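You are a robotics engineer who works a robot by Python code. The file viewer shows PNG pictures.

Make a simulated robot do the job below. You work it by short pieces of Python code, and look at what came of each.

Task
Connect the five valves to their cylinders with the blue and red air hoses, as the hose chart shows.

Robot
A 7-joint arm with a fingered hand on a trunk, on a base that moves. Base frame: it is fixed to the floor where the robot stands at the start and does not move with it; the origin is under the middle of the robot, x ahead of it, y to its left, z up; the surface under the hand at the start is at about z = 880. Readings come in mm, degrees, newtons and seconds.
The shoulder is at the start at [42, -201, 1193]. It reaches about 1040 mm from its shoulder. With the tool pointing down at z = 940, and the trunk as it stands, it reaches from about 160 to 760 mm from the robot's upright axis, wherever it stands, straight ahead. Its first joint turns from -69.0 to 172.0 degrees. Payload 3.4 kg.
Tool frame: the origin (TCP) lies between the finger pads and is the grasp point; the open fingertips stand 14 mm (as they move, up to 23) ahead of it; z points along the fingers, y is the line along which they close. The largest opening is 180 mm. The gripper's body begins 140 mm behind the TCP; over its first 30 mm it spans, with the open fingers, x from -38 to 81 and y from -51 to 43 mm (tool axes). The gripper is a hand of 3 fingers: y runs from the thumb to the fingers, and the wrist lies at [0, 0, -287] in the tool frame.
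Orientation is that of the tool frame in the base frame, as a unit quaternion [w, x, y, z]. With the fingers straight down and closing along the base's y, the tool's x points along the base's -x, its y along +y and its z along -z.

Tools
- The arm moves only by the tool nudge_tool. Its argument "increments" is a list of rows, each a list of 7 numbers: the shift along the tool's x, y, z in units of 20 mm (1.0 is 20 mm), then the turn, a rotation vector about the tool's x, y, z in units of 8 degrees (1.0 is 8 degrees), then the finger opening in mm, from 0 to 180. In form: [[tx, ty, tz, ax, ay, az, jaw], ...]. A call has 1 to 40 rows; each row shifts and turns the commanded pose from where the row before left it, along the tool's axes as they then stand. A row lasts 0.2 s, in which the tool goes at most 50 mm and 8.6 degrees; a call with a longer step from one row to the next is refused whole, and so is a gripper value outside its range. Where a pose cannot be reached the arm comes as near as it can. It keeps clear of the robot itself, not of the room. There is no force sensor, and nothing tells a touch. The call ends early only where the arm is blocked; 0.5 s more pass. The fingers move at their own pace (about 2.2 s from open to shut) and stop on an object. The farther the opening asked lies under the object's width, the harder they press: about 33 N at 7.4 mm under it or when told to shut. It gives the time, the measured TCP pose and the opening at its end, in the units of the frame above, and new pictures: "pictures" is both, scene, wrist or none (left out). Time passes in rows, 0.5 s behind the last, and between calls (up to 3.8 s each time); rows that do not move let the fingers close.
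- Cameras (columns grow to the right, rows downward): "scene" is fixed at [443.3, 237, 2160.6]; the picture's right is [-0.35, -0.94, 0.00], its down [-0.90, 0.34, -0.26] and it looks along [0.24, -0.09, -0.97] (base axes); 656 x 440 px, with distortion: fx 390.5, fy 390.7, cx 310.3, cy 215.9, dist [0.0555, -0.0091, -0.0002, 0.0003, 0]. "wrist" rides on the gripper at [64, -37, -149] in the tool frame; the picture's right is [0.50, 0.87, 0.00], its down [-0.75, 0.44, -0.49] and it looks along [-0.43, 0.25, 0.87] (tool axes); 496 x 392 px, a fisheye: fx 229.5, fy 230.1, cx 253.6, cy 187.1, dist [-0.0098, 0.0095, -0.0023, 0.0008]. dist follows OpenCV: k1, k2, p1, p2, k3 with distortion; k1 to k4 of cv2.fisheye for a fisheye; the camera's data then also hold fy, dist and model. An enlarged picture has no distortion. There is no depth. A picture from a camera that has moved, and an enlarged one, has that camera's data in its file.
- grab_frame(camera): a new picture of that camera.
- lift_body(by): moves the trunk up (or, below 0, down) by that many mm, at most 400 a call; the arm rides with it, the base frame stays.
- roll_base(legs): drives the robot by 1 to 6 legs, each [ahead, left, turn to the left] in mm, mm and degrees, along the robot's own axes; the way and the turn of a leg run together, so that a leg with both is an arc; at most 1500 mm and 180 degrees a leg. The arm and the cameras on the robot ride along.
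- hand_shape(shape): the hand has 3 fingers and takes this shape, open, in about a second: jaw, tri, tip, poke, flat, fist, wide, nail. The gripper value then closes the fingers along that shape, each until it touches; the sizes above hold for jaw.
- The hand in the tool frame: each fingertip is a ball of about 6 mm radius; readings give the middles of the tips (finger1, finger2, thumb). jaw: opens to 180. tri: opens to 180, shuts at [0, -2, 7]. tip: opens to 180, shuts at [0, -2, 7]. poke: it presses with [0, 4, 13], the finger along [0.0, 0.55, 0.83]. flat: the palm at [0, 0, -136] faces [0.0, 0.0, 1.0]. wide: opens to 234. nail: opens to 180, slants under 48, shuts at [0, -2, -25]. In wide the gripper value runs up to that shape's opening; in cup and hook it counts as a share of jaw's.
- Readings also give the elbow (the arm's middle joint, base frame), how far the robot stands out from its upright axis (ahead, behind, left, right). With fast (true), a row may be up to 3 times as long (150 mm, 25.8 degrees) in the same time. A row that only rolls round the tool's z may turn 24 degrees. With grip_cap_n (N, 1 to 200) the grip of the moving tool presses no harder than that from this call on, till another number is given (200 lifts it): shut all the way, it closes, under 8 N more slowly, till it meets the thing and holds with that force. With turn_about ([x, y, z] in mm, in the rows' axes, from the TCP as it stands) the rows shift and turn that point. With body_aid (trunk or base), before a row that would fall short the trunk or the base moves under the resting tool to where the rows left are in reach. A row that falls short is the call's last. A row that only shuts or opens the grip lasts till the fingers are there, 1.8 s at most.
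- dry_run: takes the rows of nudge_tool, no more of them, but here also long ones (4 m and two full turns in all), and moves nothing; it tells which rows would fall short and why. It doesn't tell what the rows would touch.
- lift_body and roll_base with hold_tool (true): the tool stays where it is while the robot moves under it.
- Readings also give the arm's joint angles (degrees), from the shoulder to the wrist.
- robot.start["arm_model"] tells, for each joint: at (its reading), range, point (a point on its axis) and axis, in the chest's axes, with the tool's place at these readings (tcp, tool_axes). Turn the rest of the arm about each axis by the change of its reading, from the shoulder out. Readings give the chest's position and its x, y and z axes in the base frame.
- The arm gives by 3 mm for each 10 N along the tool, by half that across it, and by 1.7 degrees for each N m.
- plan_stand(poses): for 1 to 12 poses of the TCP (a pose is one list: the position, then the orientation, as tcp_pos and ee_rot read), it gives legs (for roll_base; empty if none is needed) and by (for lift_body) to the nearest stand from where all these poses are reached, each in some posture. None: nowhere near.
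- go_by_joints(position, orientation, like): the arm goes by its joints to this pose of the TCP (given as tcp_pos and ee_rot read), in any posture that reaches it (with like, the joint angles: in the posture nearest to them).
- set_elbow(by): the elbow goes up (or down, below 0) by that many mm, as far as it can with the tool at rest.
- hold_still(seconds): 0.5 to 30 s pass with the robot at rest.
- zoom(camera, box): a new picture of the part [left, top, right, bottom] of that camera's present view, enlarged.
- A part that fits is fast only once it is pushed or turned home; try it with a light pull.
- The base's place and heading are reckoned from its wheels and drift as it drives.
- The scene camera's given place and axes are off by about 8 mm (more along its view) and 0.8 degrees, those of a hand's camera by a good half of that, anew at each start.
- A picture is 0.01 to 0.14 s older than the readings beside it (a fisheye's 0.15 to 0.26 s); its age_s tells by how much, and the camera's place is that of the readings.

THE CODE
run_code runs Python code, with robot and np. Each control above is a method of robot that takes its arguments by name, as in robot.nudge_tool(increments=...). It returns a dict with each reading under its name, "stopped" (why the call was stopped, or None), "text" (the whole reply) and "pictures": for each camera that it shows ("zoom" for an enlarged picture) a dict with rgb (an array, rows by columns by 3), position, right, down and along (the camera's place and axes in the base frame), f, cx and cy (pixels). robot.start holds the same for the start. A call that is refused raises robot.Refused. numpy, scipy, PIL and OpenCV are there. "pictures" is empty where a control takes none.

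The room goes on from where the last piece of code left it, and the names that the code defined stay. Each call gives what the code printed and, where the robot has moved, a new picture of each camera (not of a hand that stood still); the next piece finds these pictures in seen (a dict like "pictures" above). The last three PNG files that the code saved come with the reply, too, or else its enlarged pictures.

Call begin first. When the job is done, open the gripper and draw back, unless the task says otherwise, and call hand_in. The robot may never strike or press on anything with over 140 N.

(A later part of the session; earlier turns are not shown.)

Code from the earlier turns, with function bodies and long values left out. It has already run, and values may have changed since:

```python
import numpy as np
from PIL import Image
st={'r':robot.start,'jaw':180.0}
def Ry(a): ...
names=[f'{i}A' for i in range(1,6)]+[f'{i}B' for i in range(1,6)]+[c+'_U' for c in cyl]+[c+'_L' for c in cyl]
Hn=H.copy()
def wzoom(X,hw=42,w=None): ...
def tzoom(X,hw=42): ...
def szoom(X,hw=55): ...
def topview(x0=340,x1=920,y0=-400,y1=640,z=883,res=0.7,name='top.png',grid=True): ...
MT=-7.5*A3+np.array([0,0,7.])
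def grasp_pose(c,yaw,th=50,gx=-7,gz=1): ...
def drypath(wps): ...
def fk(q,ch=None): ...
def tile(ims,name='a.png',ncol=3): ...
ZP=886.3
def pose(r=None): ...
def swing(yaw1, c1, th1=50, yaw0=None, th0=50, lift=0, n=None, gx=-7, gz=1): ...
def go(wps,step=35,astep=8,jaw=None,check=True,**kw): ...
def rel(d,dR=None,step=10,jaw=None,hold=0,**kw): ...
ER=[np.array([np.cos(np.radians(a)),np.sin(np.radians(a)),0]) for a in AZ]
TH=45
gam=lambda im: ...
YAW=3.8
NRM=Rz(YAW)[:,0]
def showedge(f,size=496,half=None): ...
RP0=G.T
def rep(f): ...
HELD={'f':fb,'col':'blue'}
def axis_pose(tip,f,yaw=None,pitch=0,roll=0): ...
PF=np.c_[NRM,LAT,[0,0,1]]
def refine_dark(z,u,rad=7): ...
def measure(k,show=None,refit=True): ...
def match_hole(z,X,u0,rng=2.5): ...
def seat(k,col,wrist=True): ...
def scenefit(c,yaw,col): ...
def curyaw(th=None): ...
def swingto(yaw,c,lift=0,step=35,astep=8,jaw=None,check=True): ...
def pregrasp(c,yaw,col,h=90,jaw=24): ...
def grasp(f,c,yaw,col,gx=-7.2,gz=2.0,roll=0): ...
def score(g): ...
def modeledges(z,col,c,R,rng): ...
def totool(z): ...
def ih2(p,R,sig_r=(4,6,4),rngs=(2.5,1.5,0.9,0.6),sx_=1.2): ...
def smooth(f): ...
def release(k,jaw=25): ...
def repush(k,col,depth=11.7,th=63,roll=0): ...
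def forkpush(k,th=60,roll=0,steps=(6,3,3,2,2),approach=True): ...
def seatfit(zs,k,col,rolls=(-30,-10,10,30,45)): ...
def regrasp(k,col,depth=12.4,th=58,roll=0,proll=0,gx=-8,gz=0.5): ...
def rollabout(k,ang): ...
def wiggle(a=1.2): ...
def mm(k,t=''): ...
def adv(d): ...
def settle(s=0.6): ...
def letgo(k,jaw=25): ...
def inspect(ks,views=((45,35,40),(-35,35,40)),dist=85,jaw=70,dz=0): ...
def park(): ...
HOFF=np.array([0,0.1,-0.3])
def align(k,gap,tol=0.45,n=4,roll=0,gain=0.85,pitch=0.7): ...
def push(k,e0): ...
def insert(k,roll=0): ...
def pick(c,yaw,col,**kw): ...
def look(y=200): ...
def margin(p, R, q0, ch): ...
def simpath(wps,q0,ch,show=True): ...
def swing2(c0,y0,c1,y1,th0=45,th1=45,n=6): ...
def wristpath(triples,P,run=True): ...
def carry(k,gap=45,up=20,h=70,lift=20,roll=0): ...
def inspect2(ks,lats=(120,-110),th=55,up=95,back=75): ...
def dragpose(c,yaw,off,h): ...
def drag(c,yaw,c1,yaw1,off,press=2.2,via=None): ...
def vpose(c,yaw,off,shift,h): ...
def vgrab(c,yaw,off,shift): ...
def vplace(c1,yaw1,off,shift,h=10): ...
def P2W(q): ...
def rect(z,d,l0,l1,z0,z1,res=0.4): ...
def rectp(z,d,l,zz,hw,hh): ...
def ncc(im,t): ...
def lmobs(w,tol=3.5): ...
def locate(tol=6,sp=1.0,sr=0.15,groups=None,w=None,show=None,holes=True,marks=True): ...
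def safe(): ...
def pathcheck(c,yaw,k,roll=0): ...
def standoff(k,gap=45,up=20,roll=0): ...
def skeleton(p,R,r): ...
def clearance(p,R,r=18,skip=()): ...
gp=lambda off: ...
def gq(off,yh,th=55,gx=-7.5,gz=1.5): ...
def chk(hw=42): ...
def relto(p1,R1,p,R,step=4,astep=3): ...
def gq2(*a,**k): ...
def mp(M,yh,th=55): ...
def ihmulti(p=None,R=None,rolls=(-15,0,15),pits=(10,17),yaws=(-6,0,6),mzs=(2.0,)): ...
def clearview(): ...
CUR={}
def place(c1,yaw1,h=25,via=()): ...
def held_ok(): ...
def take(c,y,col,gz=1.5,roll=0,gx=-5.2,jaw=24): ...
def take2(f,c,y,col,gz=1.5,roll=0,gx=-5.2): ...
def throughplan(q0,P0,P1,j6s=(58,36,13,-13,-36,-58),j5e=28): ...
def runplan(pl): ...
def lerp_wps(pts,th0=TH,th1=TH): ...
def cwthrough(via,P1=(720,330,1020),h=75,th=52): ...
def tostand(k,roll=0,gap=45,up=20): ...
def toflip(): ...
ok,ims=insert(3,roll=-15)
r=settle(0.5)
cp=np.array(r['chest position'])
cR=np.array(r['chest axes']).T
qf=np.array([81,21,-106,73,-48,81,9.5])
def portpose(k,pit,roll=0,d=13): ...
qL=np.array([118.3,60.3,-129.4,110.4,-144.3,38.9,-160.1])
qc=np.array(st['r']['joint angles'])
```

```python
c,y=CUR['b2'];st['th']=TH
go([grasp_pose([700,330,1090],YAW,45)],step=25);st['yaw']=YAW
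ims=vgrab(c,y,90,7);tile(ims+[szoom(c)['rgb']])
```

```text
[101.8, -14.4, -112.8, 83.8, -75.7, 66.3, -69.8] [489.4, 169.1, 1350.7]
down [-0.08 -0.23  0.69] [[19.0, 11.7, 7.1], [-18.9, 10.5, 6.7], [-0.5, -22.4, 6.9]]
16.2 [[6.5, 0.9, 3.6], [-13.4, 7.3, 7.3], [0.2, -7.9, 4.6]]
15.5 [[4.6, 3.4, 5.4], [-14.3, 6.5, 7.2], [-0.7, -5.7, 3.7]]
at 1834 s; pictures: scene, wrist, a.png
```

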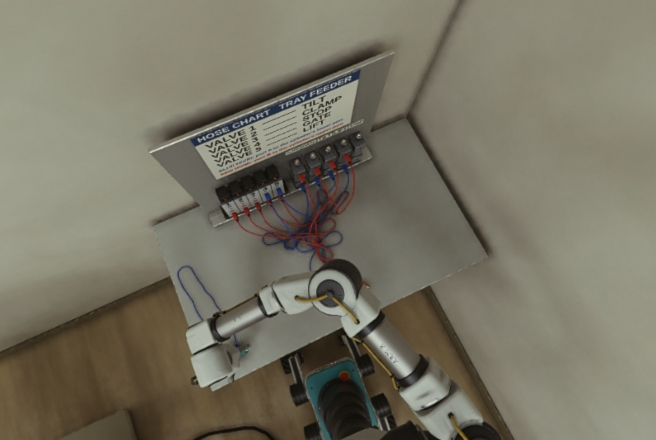

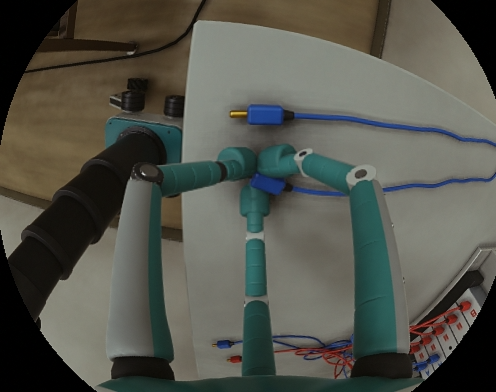

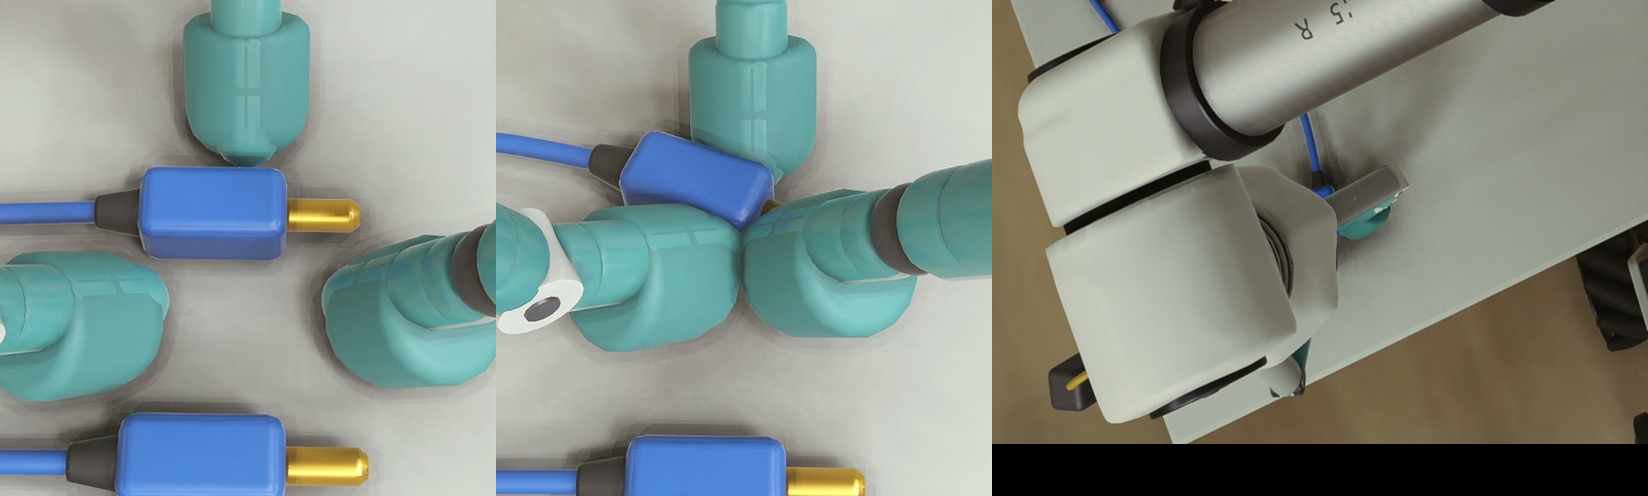

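```python
go([vpose((470,400),-165,90,7,8),vpose((505,295),-165,90,7,8)],step=12,astep=5);r=settle(0.4);print(r['fingertips'])
ims=[gam(tzoom([0,0,7],55)['rgb'][::-1,::-1])]
ims+=vplace((512,312),-172,90,7,h=8);tile(ims)
go([(pose()[0]+[0,0,70],pose()[1])],step=20)
go(swing(-70,[700,0,1130],th1=35,th0=0,yaw0=st['yaw']));st['yaw']=-70;st['th']=35;settle(0.8)
topview(400,900,0,640,res=0.6);
```

```text
[[5.4, 2.8, 5.3], [-14.7, 7.4, 5.6], [0.3, -6.9, 4.7]]
at 1853 s; pictures: scene, wrist, a.png, top.png
```

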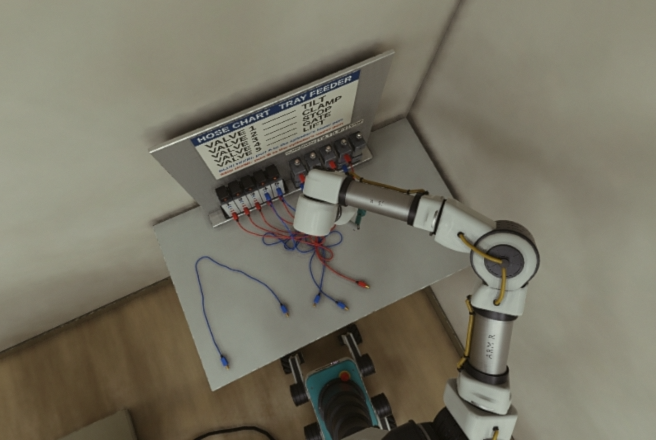

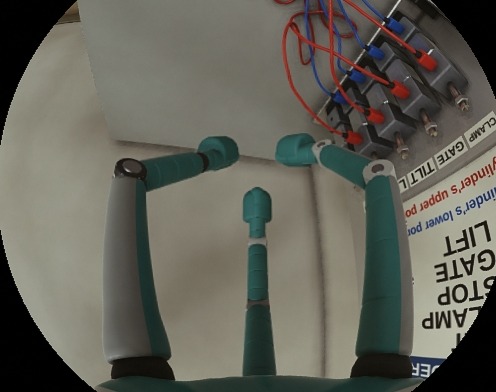

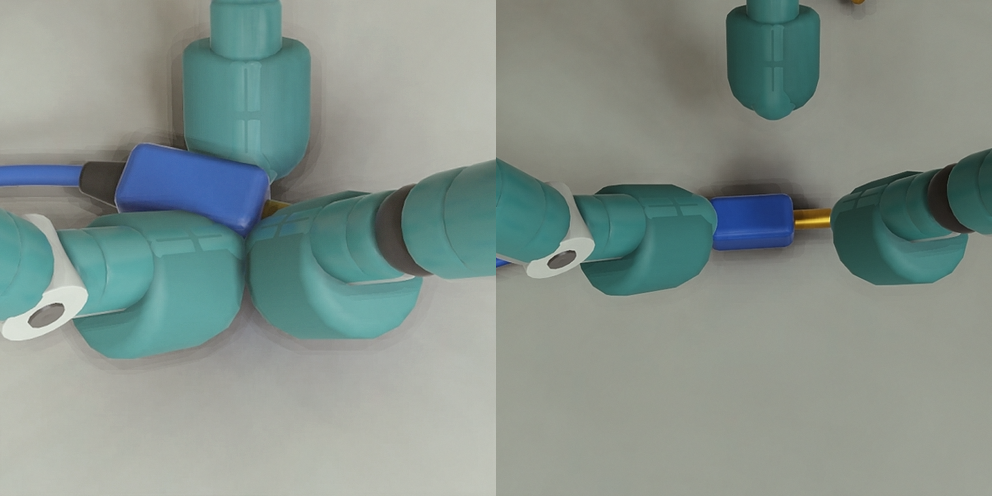

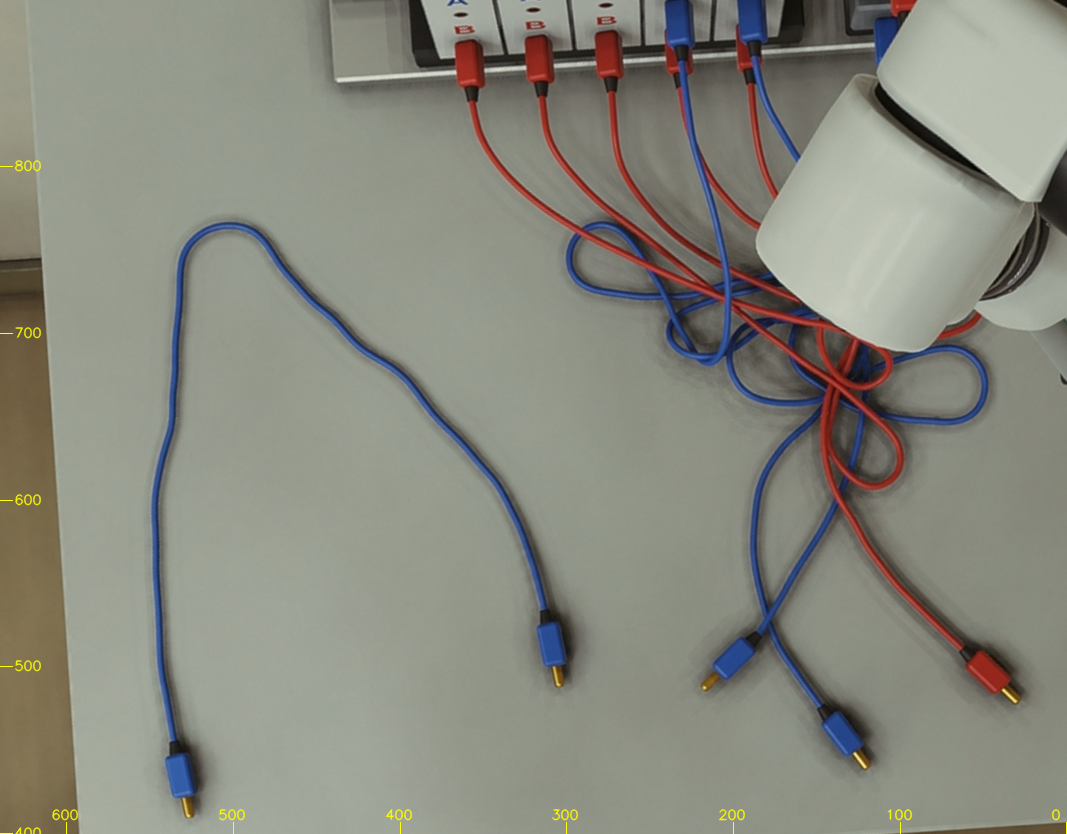

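```python
c,y,g=scenefit((514,310),-169,'blue');CUR['b2']=(c,y)
wps=swing(y,c+[0,0,110],th1=TH,th0=35,yaw0=st['yaw']);print(drypath(wps+[grasp_pose(c,y,TH)]))
go(wps,step=25,astep=6,jaw=24);st['yaw']=y;st['th']=TH
ims=take(c,y,'blue',gz=0.8,gx=-5.7);print(held_ok(),st['r']['joint angles'])
if held_ok():
    cwthrough([([560,300,995],-200),([615,280,1015],-235)],P1=(710,320,1040))
    f=tostand(2,roll=-15)
    p,R,f,e,a=measure(2);ims+=showedge(f,400);print(st['r']['fingertips'])
tile(ims,ncol=5)
```

```text
scene fit [513.41 309.42 886.3 ] -168.2 0.96 151
every row is in reach
wrist fit [ 2.83  0.34 -0.79] [-0.37 -0.14  0.  ] 0.74 [{'body': 96, 'pin': 11, 'base': 29, 'hose': 28}] [89.7, -3.9, -129.2, 48.6, -39.1, 99.4, -30.2]
above: M [-10.14  -0.43  15.08] z 13.8 0.85
down 2.724298215807039 3.249138558098821 [[15.4, 8.6, 6.8], [-15.8, 9.6, 7.5], [0.4, -17.5, 6.5]]
held 15.9 [[10.3, 5.6, 6.8], [-1.9, 1.1, 3.1], [0.2, -10.5, 4.6]]
{'M_in_plug': array([-7.88, -1.23,  1.29]), 'ypr': array([ -0.69, -14.32,  -0.43]), 'tip': array([32.52,  0.83, -9.64]), 'inl': 0.88, 'sd': array([0.18, 0.18, 0.31, 1.23, 0.43, 0.61]), 'n': [{'body': 16, 'base': 21, 'hose': 32}]}
multi 44 lat -0.5 {'M_in_plug': array([-6.21, -1.38,  1.08]), 'ypr': array([  0.08, -14.53,  -0.57]), 'tip': array([30.91,  1.41, -9.14]), 'inl': 0.97, 'sd': array([0.17, 0.18, 0.29, 1.24, 0.4 , 0.63]), 'n': [{'body': 15, 'base': 20, 'hose': 32}]}
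True [87.4, -4.2, -129.4, 47.4, -40.3, 98.3, -30.8]
[  93.   36. -121.   80.  -15.   58.   14.] M [ 633.  283. 1019.] ypr [110.  12.   0.] elbow [ 457. -166. 1302.] wrist [ 718.   56. 1185.]
[  94.   44. -124.   95.   -7.   36.   15.] M [ 649.  291. 1023.] ypr [92. 16.  0.] elbow [ 428. -207. 1304.] wrist [ 660.   38. 1172.]
[  94.   48. -125.  108.    2.   13.   13.] M [ 664.  298. 1027.] ypr [77. 17.  0.] elbow [ 411. -226. 1306.] wrist [ 606.   49. 1173.]
[  95.   47. -124.  119.   11.  -13.   14.] M [ 680.  305. 1031.] ypr [61. 13.  0.] elbow [ 416. -221. 1312.] wrist [ 560.   91. 1194.]
[  96.   41. -120.  124.   19.  -36.   20.] M [ 695.  312. 1036.] ypr [46.  8.  0.] elbow [ 441. -190. 1320.] wrist [ 535.  148. 1221.]
[  96.   32. -116.  124.   27.  -58.   31.] M [ 710.  319. 1040.] ypr [29.  3.  0.] elbow [ 474. -136. 1325.] wrist [ 521.  216. 1241.]
  -> [91.6, 36.9, -118.7, 80.2, -18.0, 58.3, 15.9] [-3.1, 1.3, 4.5]
  -> [93.9, 44.3, -122.9, 95.3, -8.6, 35.9, 16.5] [-3.1, 1.3, 4.5]
  -> [94.1, 48.0, -124.0, 108.0, -1.5, 12.9, 15.9] [-3.1, 1.3, 4.5]
  -> [98.4, 46.6, -124.6, 120.6, 12.6, -13.8, 13.5] [-3.1, 1.3, 4.5]
  -> [97.6, 41.4, -118.5, 125.8, 23.0, -37.3, 17.2] [-3.1, 0.1, 2.9]
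  -> [98.4, 31.9, -114.9, 125.8, 29.9, -58.6, 30.4] [-3.1, 0.1, 2.9]
[[10.0, 6.8, 6.1], [-3.3, 1.6, 4.3], [0.6, -10.9, 4.5]] [93.1, 17.0, -120.2, 112.2, 22.1, -86.4, 42.9] [509.5, -41.4, 1289.3]
multi 56 lat -0.9 {'M_in_plug': array([-6.29, -1.33,  1.07]), 'ypr': array([ -0.16, -17.74,  -6.92]), 'tip': array([ 30.38,   1.1 , -11.  ]), 'inl': 0.92, 'sd': array([0.17, 0.17, 0.28, 2.24, 0.51, 0.51]), 'n': [{'body': 14, 'base': 37, 'hose': 32}]}
  tip [-45.29   0.42  19.05] y/p [-1.92 -3.49] | nh (0, 13) rms 0.23 d [0.24 0.24 0.11] | inhand [ -0.71 -17.66  -6.14] M [-6.8  -1.23  1.11] inl 0.90 [[12, 39, 25], [5, 9, 20]] pin 9
[[10.0, 6.8, 6.1], [-3.3, 1.6, 4.3], [0.6, -10.9, 4.5]]
at 1890 s; pictures: scene, wrist, a.png
```

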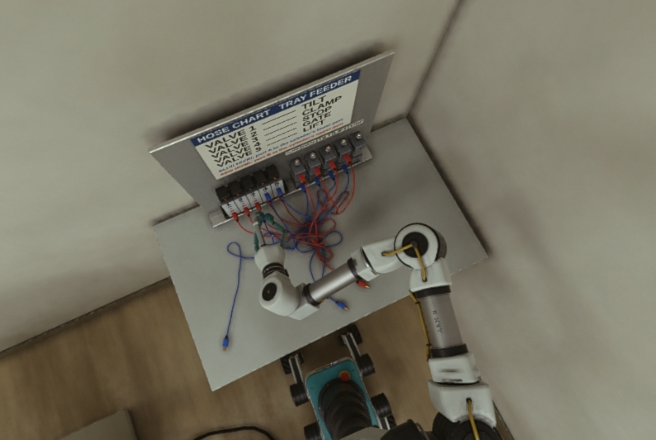

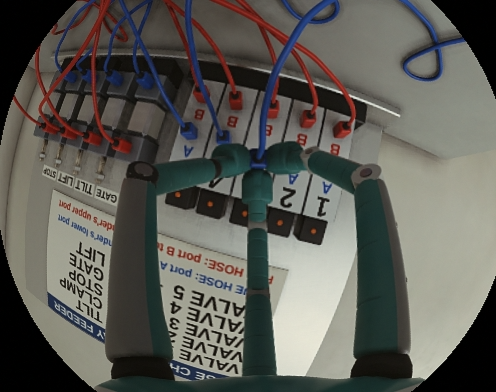

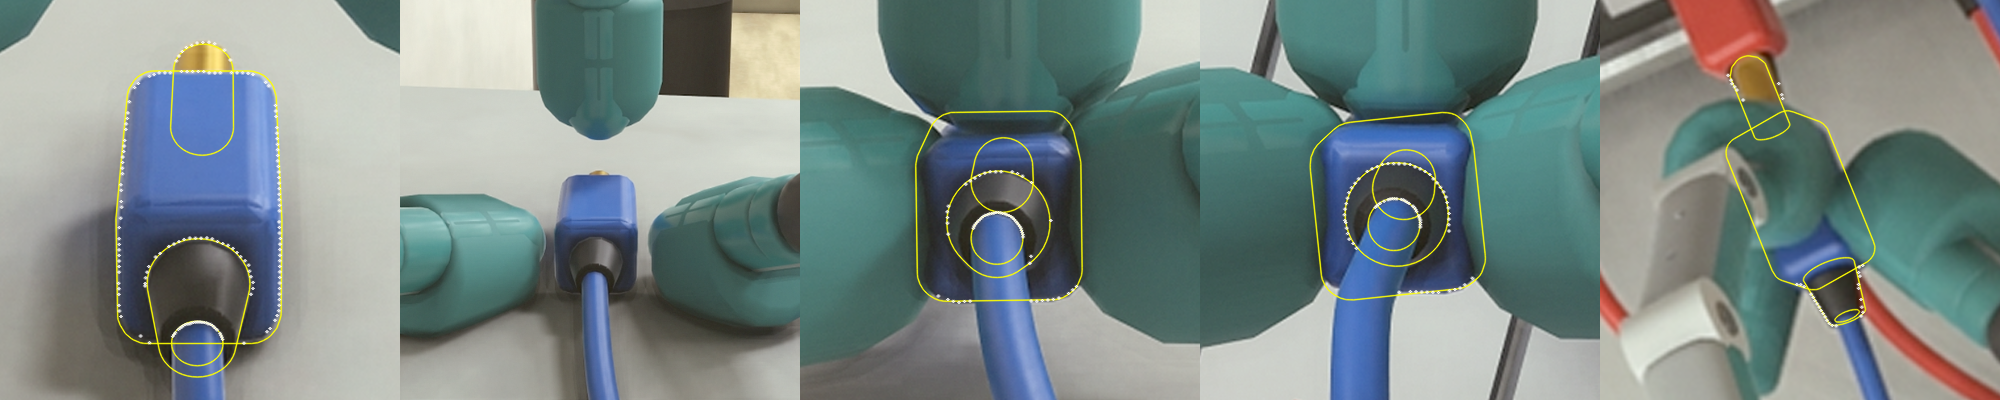

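```python
ok,ims=insert(2,roll=-15);print(ok);tile(ims,ncol=4)
if ok:
    safe();go([grasp_pose([780,-100,1110],YAW,50)],step=30);st['yaw']=YAW;settle(0.8);topview(400,900,-120,580,res=0.6);
```

```text
tip [-45.35   0.73  19.06] y/p [-1.5  -3.47] | nh (0, 13) rms 0.23 d [0.24 0.24 0.11] | inhand [ -0.29 -17.54  -5.33] M [-6.74 -1.28  1.1 ] inl 0.88 [[16, 40, 31], [5, 12, 22]] pin 12
  tip [-11.63  -0.     0.53] y/p [-0.05  2.45] | nh (0, 14) rms 0.16 d [-0.06  0.3   0.21] | inhand [ -0.93 -16.04  -3.08] M [-6.48 -1.2   0.93] inl 0.95 [[14, 35, 31], [6, 20, 26]] pin 20
aligned [-11.61  -0.24   0.31] [-0.25  1.02]
  tip [-11.51  -0.01   0.77] y/p [-0.07  2.76] | nh (0, 14) rms 0.16 d [-0.06  0.3   0.21] | inhand [ -1.04 -15.74  -1.77] M [-6.6  -1.17  0.9 ] inl 0.93 [[13, 35, 32], [6, 18, 24]] pin 18
  tip [-3.03 -0.77 -0.8 ] y/p [-1.03  0.51] | nh (1, 13) rms 0.36 d [ 0.49 -0.12 -0.68] | inhand [ -1.88 -16.7   -3.68] M [-6.25 -1.06  1.03] inl 0.91 [[12, 39, 31], [4, 16, 21]] pin 16
  tip [-2.73 -1.04 -0.86] y/p [-1.33  0.51] | nh (1, 13) rms 0.37 d [ 0.5  -0.05 -0.76] | inhand [ -2.19 -16.8   -4.44] M [-6.54 -1.02  1.06] inl 0.91 [[13, 40, 27], [1, 19, 21]] pin 19
  tip [-2.71  1.29 -0.83] y/p [ 0.75 -0.12] | nh (0, 13) rms 0.15 d [ 0.06 -0.41  0.62] | inhand [ -1.32 -17.09  -2.66] M [-6.67 -1.27  1.08] inl 0.87 [[13, 35, 29], [6, 13, 26]] pin 13
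aligned [-2.71  1.23 -0.37] [ 0.81 -0.6 ]
poor alignment
False
at 1898 s; pictures: scene, wrist, a.png
```

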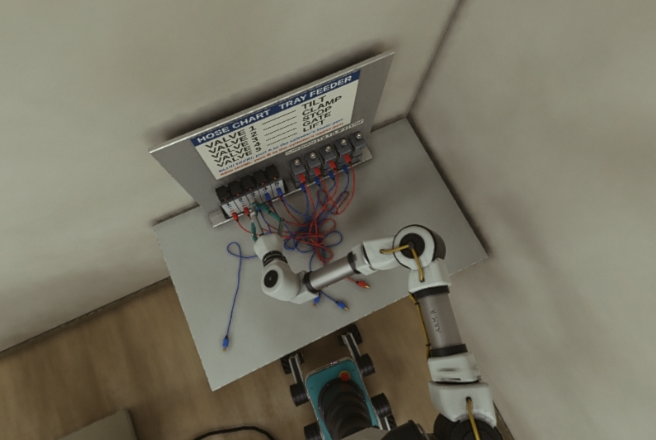

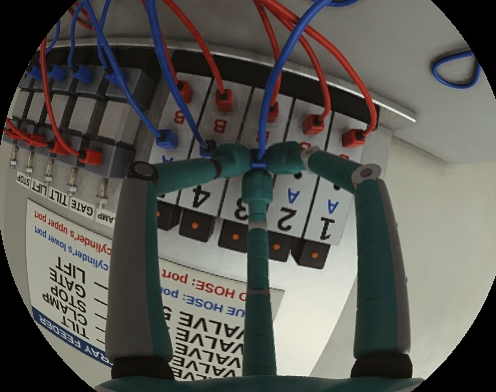

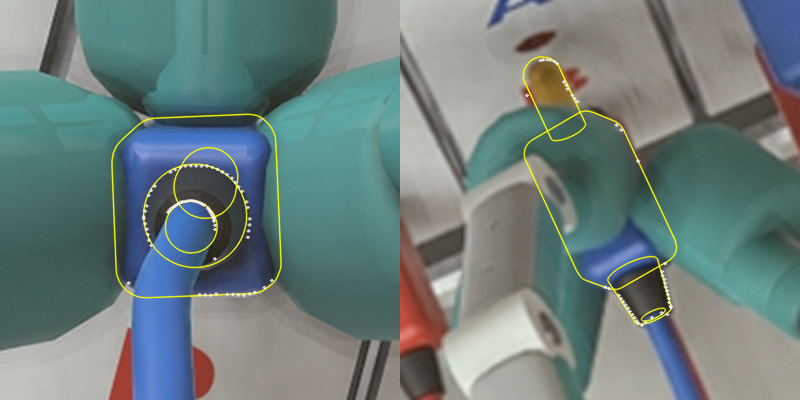

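```python
def insert2(k,roll=0,first=True):
    if first: align(k,12,n=2,tol=0.8,roll=roll);e=align(k,3,n=2,roll=roll,tol=0.55)
    else: e=np.array([0,9,9])
    if np.hypot(e[1],e[2])>0.75:
        for i in range(4):
            p,R,f,e,a=measure(k);g=smooth(f);e=(p+R@(g['c']+26*g['R'][:,0])-Hn[k])@PF-HOFF
            if np.hypot(e[1],e[2])<0.7 or i==3: break
            rel(-PF@np.r_[0,e[1:]]*0.6,step=3);settle(0.7)
        print('fine',e)
    ims=showedge(HELD['f'],400);HELD['gx0']=HELD['gx']
    if np.hypot(e[1],e[2])>1.0: print('poor alignment');return False,ims
    ok=push(k,e);ims+=showedge(HELD['f'],400)
    if ok: letgo(k)
    return ok,ims
ok,ims=insert2(2,roll=-15,first=False);print(ok);tile(ims,ncol=4)
if ok:
    safe();go([grasp_pose([780,-100,1110],YAW,50)],step=30);st['yaw']=YAW;settle(0.8);topview(400,900,-120,580,res=0.6);
```

```text
tip [-2.46  1.31 -0.5 ] y/p [0.72 0.34] | nh (0, 13) rms 0.15 d [ 0.06 -0.41  0.62] | inhand [ -1.48 -16.65  -1.09] M [-6.92 -1.25  1.05] inl 0.88 [[15, 36, 30], [4, 16, 23]] pin 16
  tip [-2.7   1.24 -0.57] y/p [0.9  0.29] | nh (0, 13) rms 0.19 d [ 0.09 -0.53  0.68] | inhand [ -1.29 -16.65  -1.78] M [-6.65 -1.11  1.07] inl 0.95 [[15, 37, 30], [7, 11, 21]] pin 11
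  tip [-3.06  0.15 -1.08] y/p [ 0.23 -0.14] | nh (0, 13) rms 0.18 d [-0.77  0.04  0.19] | inhand [ -1.88 -17.31  -3.74] M [-6.   -1.14  0.99] inl 0.90 [[15, 40, 31], [5, 14, 20]] pin 14
fine [-3.06  0.13 -0.48]
  tip [ 5.38  0.34 -0.1 ] y/p [-0.11  0.28] | nh (0, 13) rms 0.19 d [-1.2  -0.14 -0.82] | inhand [ -2.33 -16.93  -2.34] M [-6.22 -1.28  1.29] inl 0.92 [[16, 35, 31], [1, 7, 19]] pin 7
    entered cmd 6.5 M [-26.85  -0.45   1.35]
   rear offset [0.31 0.01]
  tip [14.09  0.44 -0.32] y/p [ 0.62 -1.46] | nh (0, 11) rms 0.22 d [-0.71 -1.24  0.33] | inhand [ -1.27 -18.45  -2.77] M [-5.59 -0.66  1.73] inl 0.96 [[14, 33, 29], [2, 22]] pin 2
    pushed cmd 19.0 M [-17.44  -0.01   2.33]
  tip [14.2   1.42 -0.28] y/p [ 1.86 -1.44] | nh (0, 11) rms 0.25 d [-0.78 -1.31  0.27] | inhand [  0.01 -18.12  -2.98] M [-5.29 -0.9   1.61] inl 0.92 [[17, 40, 32], [1, 23]] pin 1
    wiggled cmd 19.0 M [-17.     0.05   2.31]
  tip [14.8   0.17 -0.09] y/p [-0.07 -0.87] | nh (0, 11) rms 0.18 d [-0.02  1.06  0.64] | inhand [ -2.16 -18.03  -2.6 ] M [-5.19 -0.69  1.85] inl 0.92 [[15, 36, 32], [1, 26]] pin 1
    wiggled cmd 20.8 M [-16.36   0.08   2.36]
  tip [14.64  0.07 -0.25] y/p [ 0.46 -0.41] | nh (0, 11) rms 0.14 d [1.11 0.57 0.08] | inhand [ -1.67 -17.64  -2.56] M [-6.38 -0.97  1.52] inl 0.90 [[17, 36, 32], [1, 24]] pin 1
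    pulled cmd 12.7 M [-17.72  -0.68   1.71]
True
at 1929 s; pictures: scene, wrist, a.png, top.png
```

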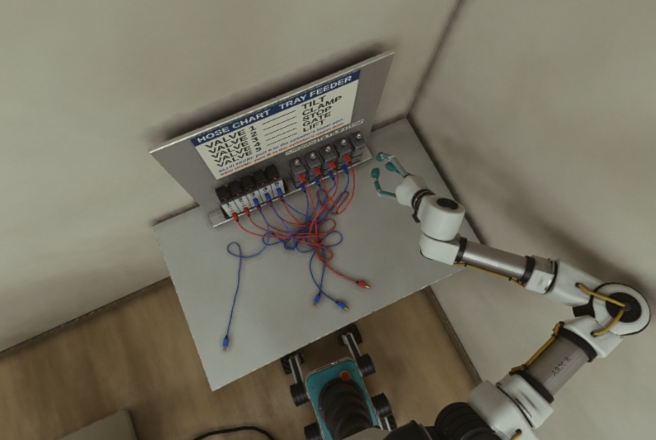

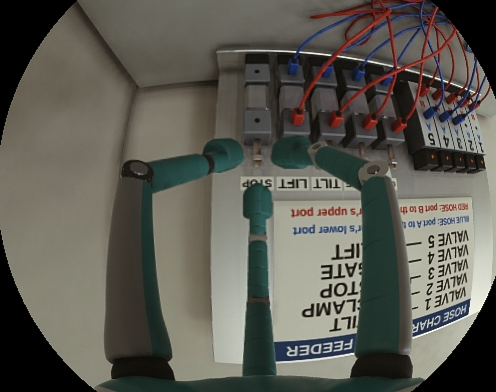

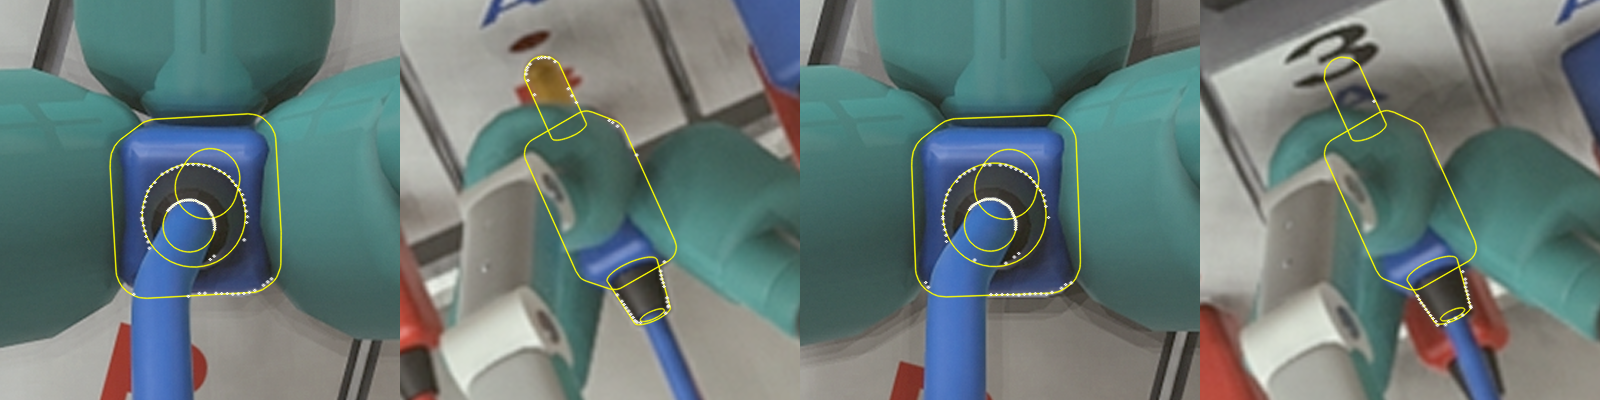

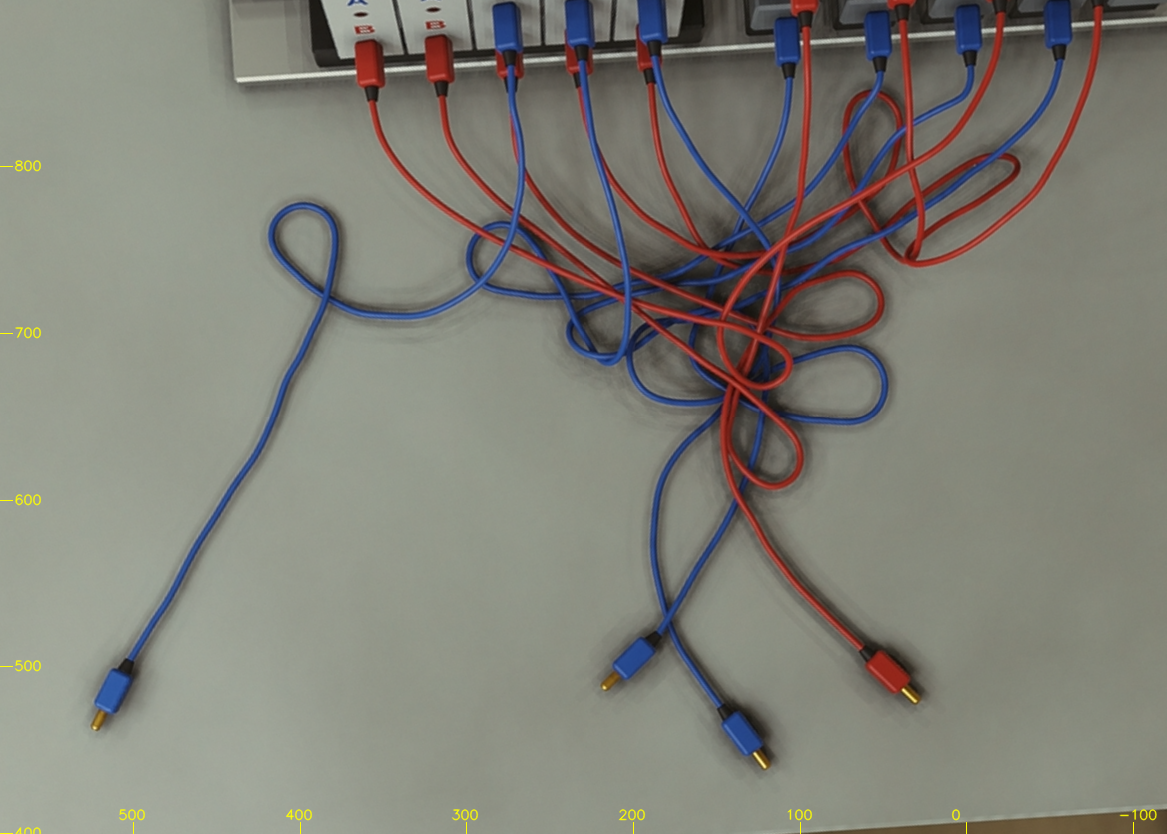

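```python
c,y,g=scenefit((485,512),152,'blue');CUR['b1']=(c,y)
w1=[grasp_pose([720,150,1130],YAW,45)]+swing2([720,300,1100],YAW,c+[0,0,110],y,n=8)+[grasp_pose(c,y,TH)]
w2=lerp_wps([(c+[0,0,85],y),([570,450,1000],100),([650,330,1030],45),([690,150,1050],YAW),([720,-95,1020],YAW)],45,52)+[portpose(19,14,d=-45),portpose(19,10),portpose(19,19)]
print(drypath(w1+w2));simpath(w1+w2,np.array(st['r']['joint angles']),None);
```

```text
scene fit [485.36 511.34 886.3 ] 153.6 0.86 175
every row is in reach
    [ 95.  46. -94. 134.  46. -84.  28.] 0.0 10 [ 418. -218. 1312.]
    [  99.   22. -102.  123.   46.  -86.   42.] 0.0 21 [ 494.  -80. 1339.]
    [ 91.  23. -97. 122.  42. -76.  25.] 0.0 22 [ 494.  -85. 1295.]
    [ 86.  23. -94. 120.  43. -64.   6.] 0.0 24 [ 493.  -85. 1265.]
    [ 85.  23. -93. 117.  53. -53. -15.] 0.0 27 [ 494.  -80. 1257.]
    [ 86.  20. -93. 112.  70. -44. -40.] 0.0 32 [ 499.  -66. 1265.]
    [ 89.  17. -94. 105.  96. -42. -72.] 0.0 39 [ 506.  -40. 1283.]
    [  88.   11.  -91.   95.  115.  -52. -102.] 0.0 34 [ 511.   -4. 1278.]
    [  86.    5.  -88.   84.  124.  -67. -123.] 0.0 28 [ 512.   40. 1262.]
    [  83.   -3.  -85.   72.  125.  -84. -140.] 0.0 20 [ 506.   92. 1245.]
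    [  71.   -6.  -84.   65.  113.  -84. -146.] 0.0 17 [ 485.  109. 1168.]
    [  75.    6.  -79.   83.  114.  -78. -126.] 0.0 29 [ 501.   33. 1197.]
    [  75.   14.  -80.   94.  111.  -67. -114.] 0.0 37 [ 497.  -22. 1200.]
    [ 76.  21. -82. 103. 104. -58. -99.] 0.0 41 [ 487.  -70. 1203.]
    [ 75.  27. -84. 112.  92. -50. -81.] 0.0 32 [ 475. -107. 1204.]
    [ 72.  33. -83. 120.  75. -48. -61.] 0.0 24 [ 453. -144. 1191.]
    [ 71.  37. -84. 126.  58. -49. -39.] 0.0 18 [ 436. -169. 1186.]
    [ 75.  40. -91. 130.  42. -50. -17.] 0.0 14 [ 431. -185. 1206.]
    [ 79.  41. -98. 132.  31. -56.   4.] 0.0 12 [ 435. -188. 1228.]
    [  89.   44. -109.  136.   24.  -62.   22.] 0.0 8 [ 427. -207. 1274.]
    [ 100.   44. -122.  138.   22.  -67.   39.] 0.0 6 [ 423. -211. 1327.]
    [ 100.   46. -120.  139.   24.  -78.   46.] 0.0 5 [ 417. -219. 1323.]
    [ 120.   79. -147.  129.   15.  -42.   27.] 0.3 0 [ 223. -338. 1315.]
    [  82.   68. -119.  104.  -11.  -33.   47.] 0.0 28 [ 297. -309. 1253.]
    [  78.   61. -110.   97.    9.  -31.   29.] 0.0 37 [ 335. -285. 1238.]
    [  70.   62. -104.   93.  -17.  -29.   49.] 0.0 43 [ 321. -288. 1212.]
at 1929 s; pictures: scene, wrist, 5077_zoom.png
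```

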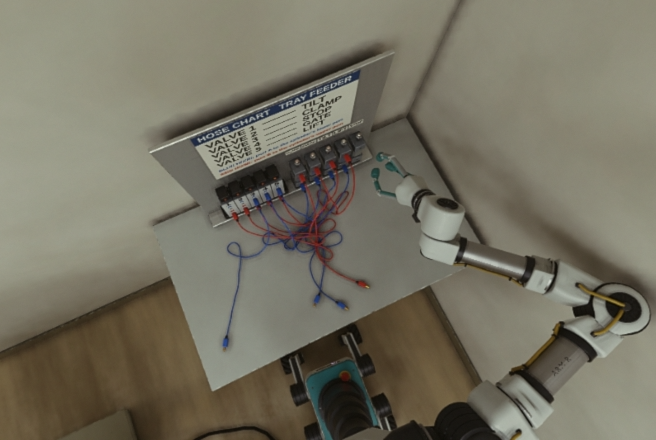

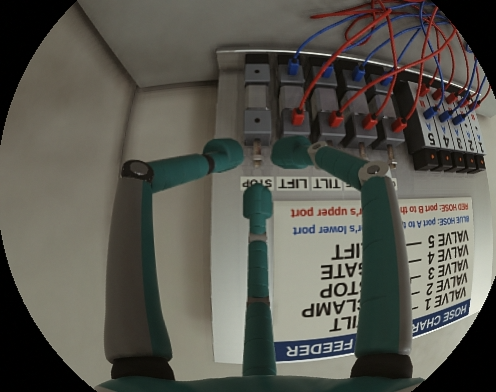

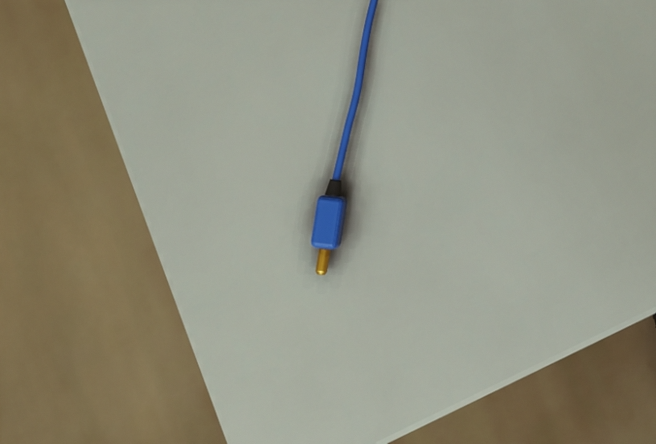

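```python
go([grasp_pose([750,150,1130],YAW,45)]+swing2([730,300,1100],YAW,c+[0,0,110],y,n=8),step=30,astep=7);st['yaw']=y
ims=take(c,y,'blue',gz=0.8,gx=-5.5);print(held_ok(),st['r']['joint angles'])
if held_ok():
    rel([0,0,70],step=14)
    go(lerp_wps([(c+[0,0,85],y),([570,450,1000],100),([660,330,1030],45),([730,130,1060],YAW)],45,50),step=22,astep=6);st['yaw']=YAW;r=settle(0.5);print(r['fingertips'])
    topview(500,900,-150,520,res=0.7)
tile(ims,ncol=5)
```

```text
wrist fit [ 3.56  0.24 -0.64] [-0.99  0.27  0.05] 0.77 [{'body': 110, 'pin': 12, 'base': 24, 'hose': 30}] [79.3, -4.0, -91.2, 69.9, 124.1, -79.1, -145.0]
above: M [-6.81 -0.   14.19] z 12.8 0.79
down 1.0884912093667936 2.7459136157565354 [[15.4, 9.0, 6.5], [-15.5, 9.0, 7.6], [0.0, -18.6, 7.5]]
held 15.0 [[10.3, 5.6, 6.7], [-1.7, 1.5, 3.7], [-0.1, -12.7, 5.8]]
{'M_in_plug': array([-7.88, -0.12,  1.61]), 'ypr': array([ -0.55, -13.  ,  -0.08]), 'tip': array([32.65, -0.19, -9.19]), 'inl': 0.86, 'sd': array([0.17, 0.19, 0.32, 1.4 , 0.45, 0.63]), 'n': [{'body': 16, 'base': 18, 'hose': 32}]}
multi 39 lat 0.5 {'M_in_plug': array([-6.37,  0.18,  1.25]), 'ypr': array([ -1.69, -12.67,  -0.9 ]), 'tip': array([31.28, -1.12, -8.32]), 'inl': 0.94, 'sd': array([0.16, 0.2 , 0.3 , 1.43, 0.44, 0.63]), 'n': [{'body': 15, 'base': 16, 'hose': 32}]}
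True [77.8, -4.6, -93.0, 68.7, 123.9, -77.3, -147.0]
[[9.0, 6.8, 5.3], [-2.9, 1.9, 5.1], [0.2, -11.3, 5.2]]
at 1959 s; pictures: scene, wrist, top.png, a.png
```

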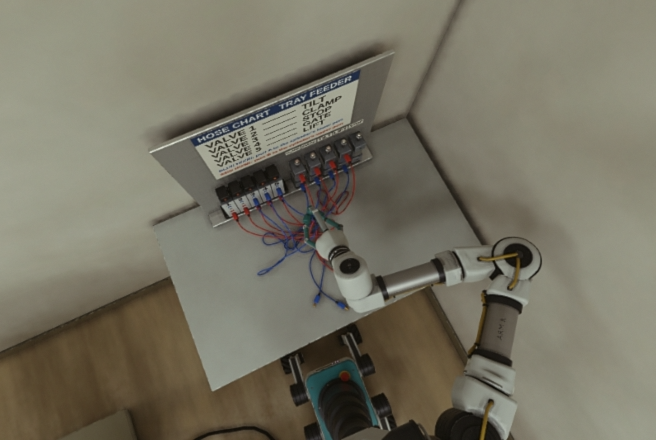

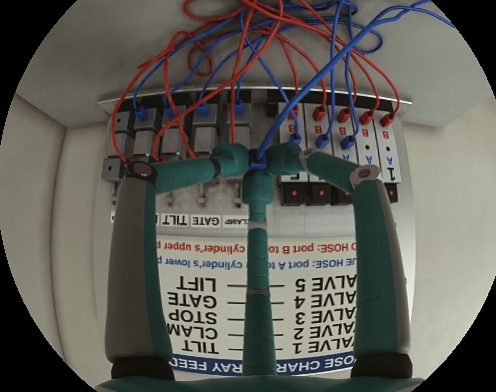

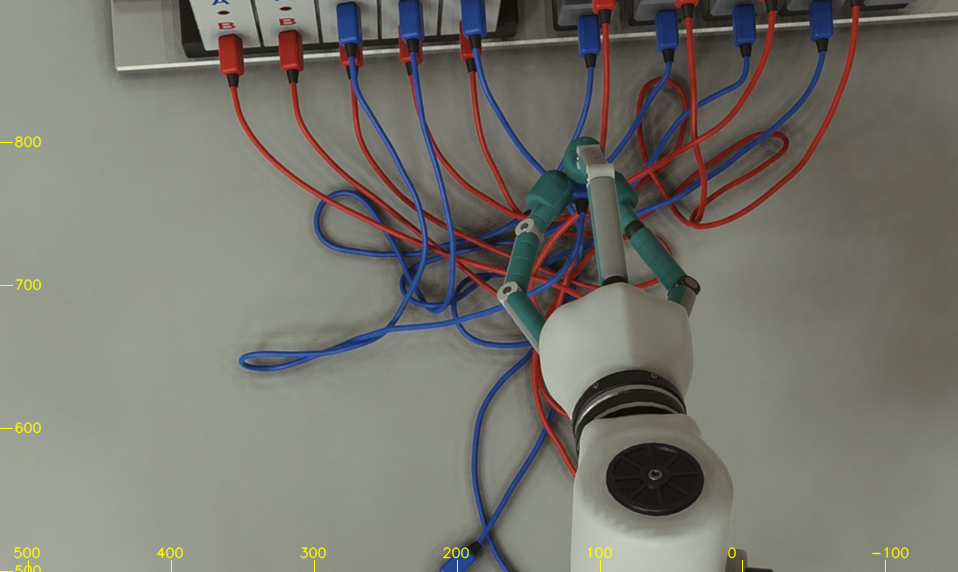

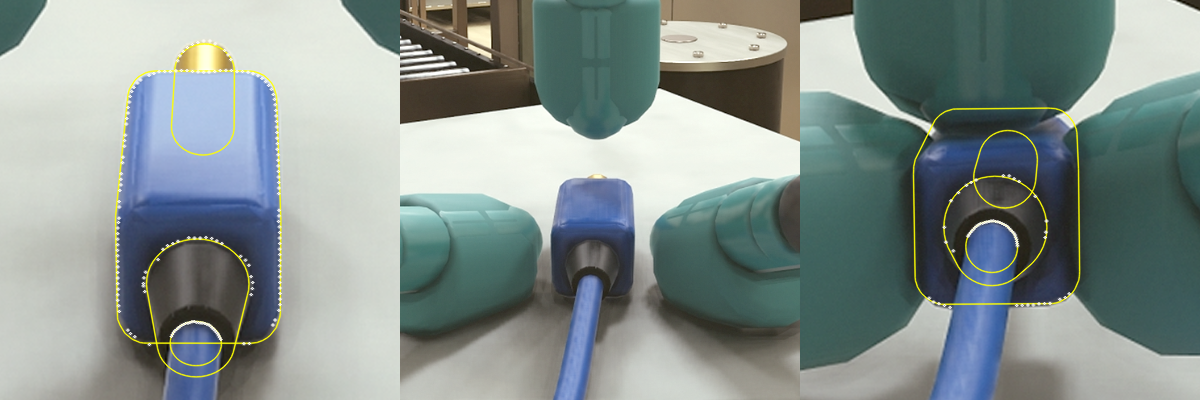

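```python
go([grasp_pose([750,40,1060],YAW,51),grasp_pose([765,-40,1050],YAW,52)],step=14);r=settle(0.5);print(r['fingertips'],r['elbow'])
topview(560,900,-150,400,res=0.6)
z=wzoom(np.array([680,200,890.]),90);Image.fromarray(gam(z['rgb'][::-1,::-1])).save('a.png')
```

```text
[[8.4, 5.5, 5.9], [-2.9, 1.9, 5.1], [0.2, -11.3, 5.2]] [284.8, -312.5, 1268.9]
at 1964 s; pictures: scene, wrist, top.png, a.png
```

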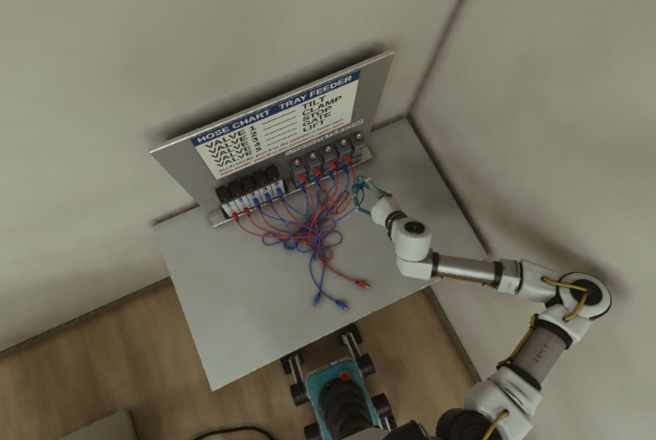

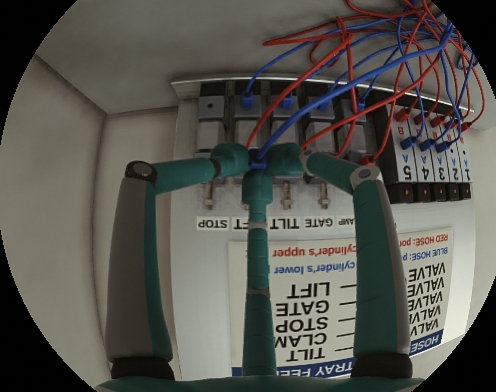

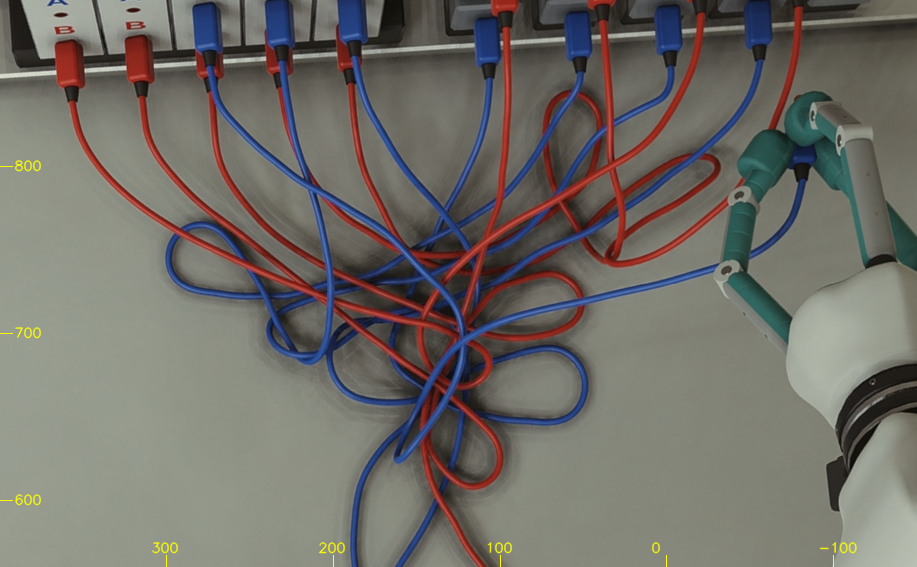

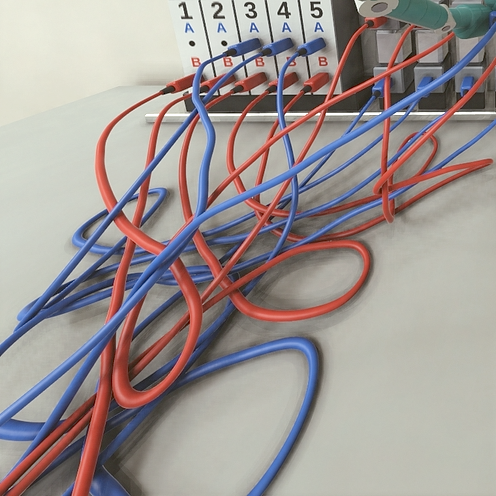

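```python
wps=[grasp_pose([795,-105,1030],YAW,54),grasp_pose([800,-105,975],YAW,57)]
simpath(wps,np.array(st['r']['joint angles']),None)
go(wps,step=14);print(st['r']['elbow'])
f=standoff(19);p,R,f,e,a=measure(19);tile(showedge(f,400));print(st['r']['fingertips'])
```

```text
[ 50.  73. -65. 119.  27. -48.   2.] 0.0 25 [ 249. -320. 1211.]
    [ 45.  71. -69. 114.  12. -40.  13.] 0.0 30 [ 247. -315. 1192.]
[269.0, -316.2, 1241.5]
[[8.2, 6.9, 5.9], [-2.9, 1.9, 5.1], [0.2, -11.3, 5.2]] [69.1, 70.6, -100.0, 109.4, -1.0, -35.2, 32.1] [274.0, -310.6, 1225.9]
multi 60 lat -0.2 {'M_in_plug': array([-6.37, -0.78,  0.74]), 'ypr': array([ -3.51, -17.22,   4.41]), 'tip': array([ 30.71,  -1.04, -10.23]), 'inl': 0.95, 'sd': array([0.15, 0.15, 0.28, 1.71, 0.42, 0.5 ]), 'n': [{'body': 19, 'base': 36, 'hose': 32}]}
  tip [-47.48  -0.84  19.11] y/p [-3.51 -3.29] | nh (0, 8) rms 0.09 d [ 0.07  0.09 -0.96] | inhand [ -4.07 -17.29   2.49] M [-5.19 -0.62  0.61] inl 0.87 [[20, 33, 29], [6, 7, 24]] pin 7
[[8.2, 6.9, 5.9], [-2.9, 1.9, 5.1], [0.2, -11.3, 5.2]]
at 1969 s; pictures: scene, wrist, a.png
```

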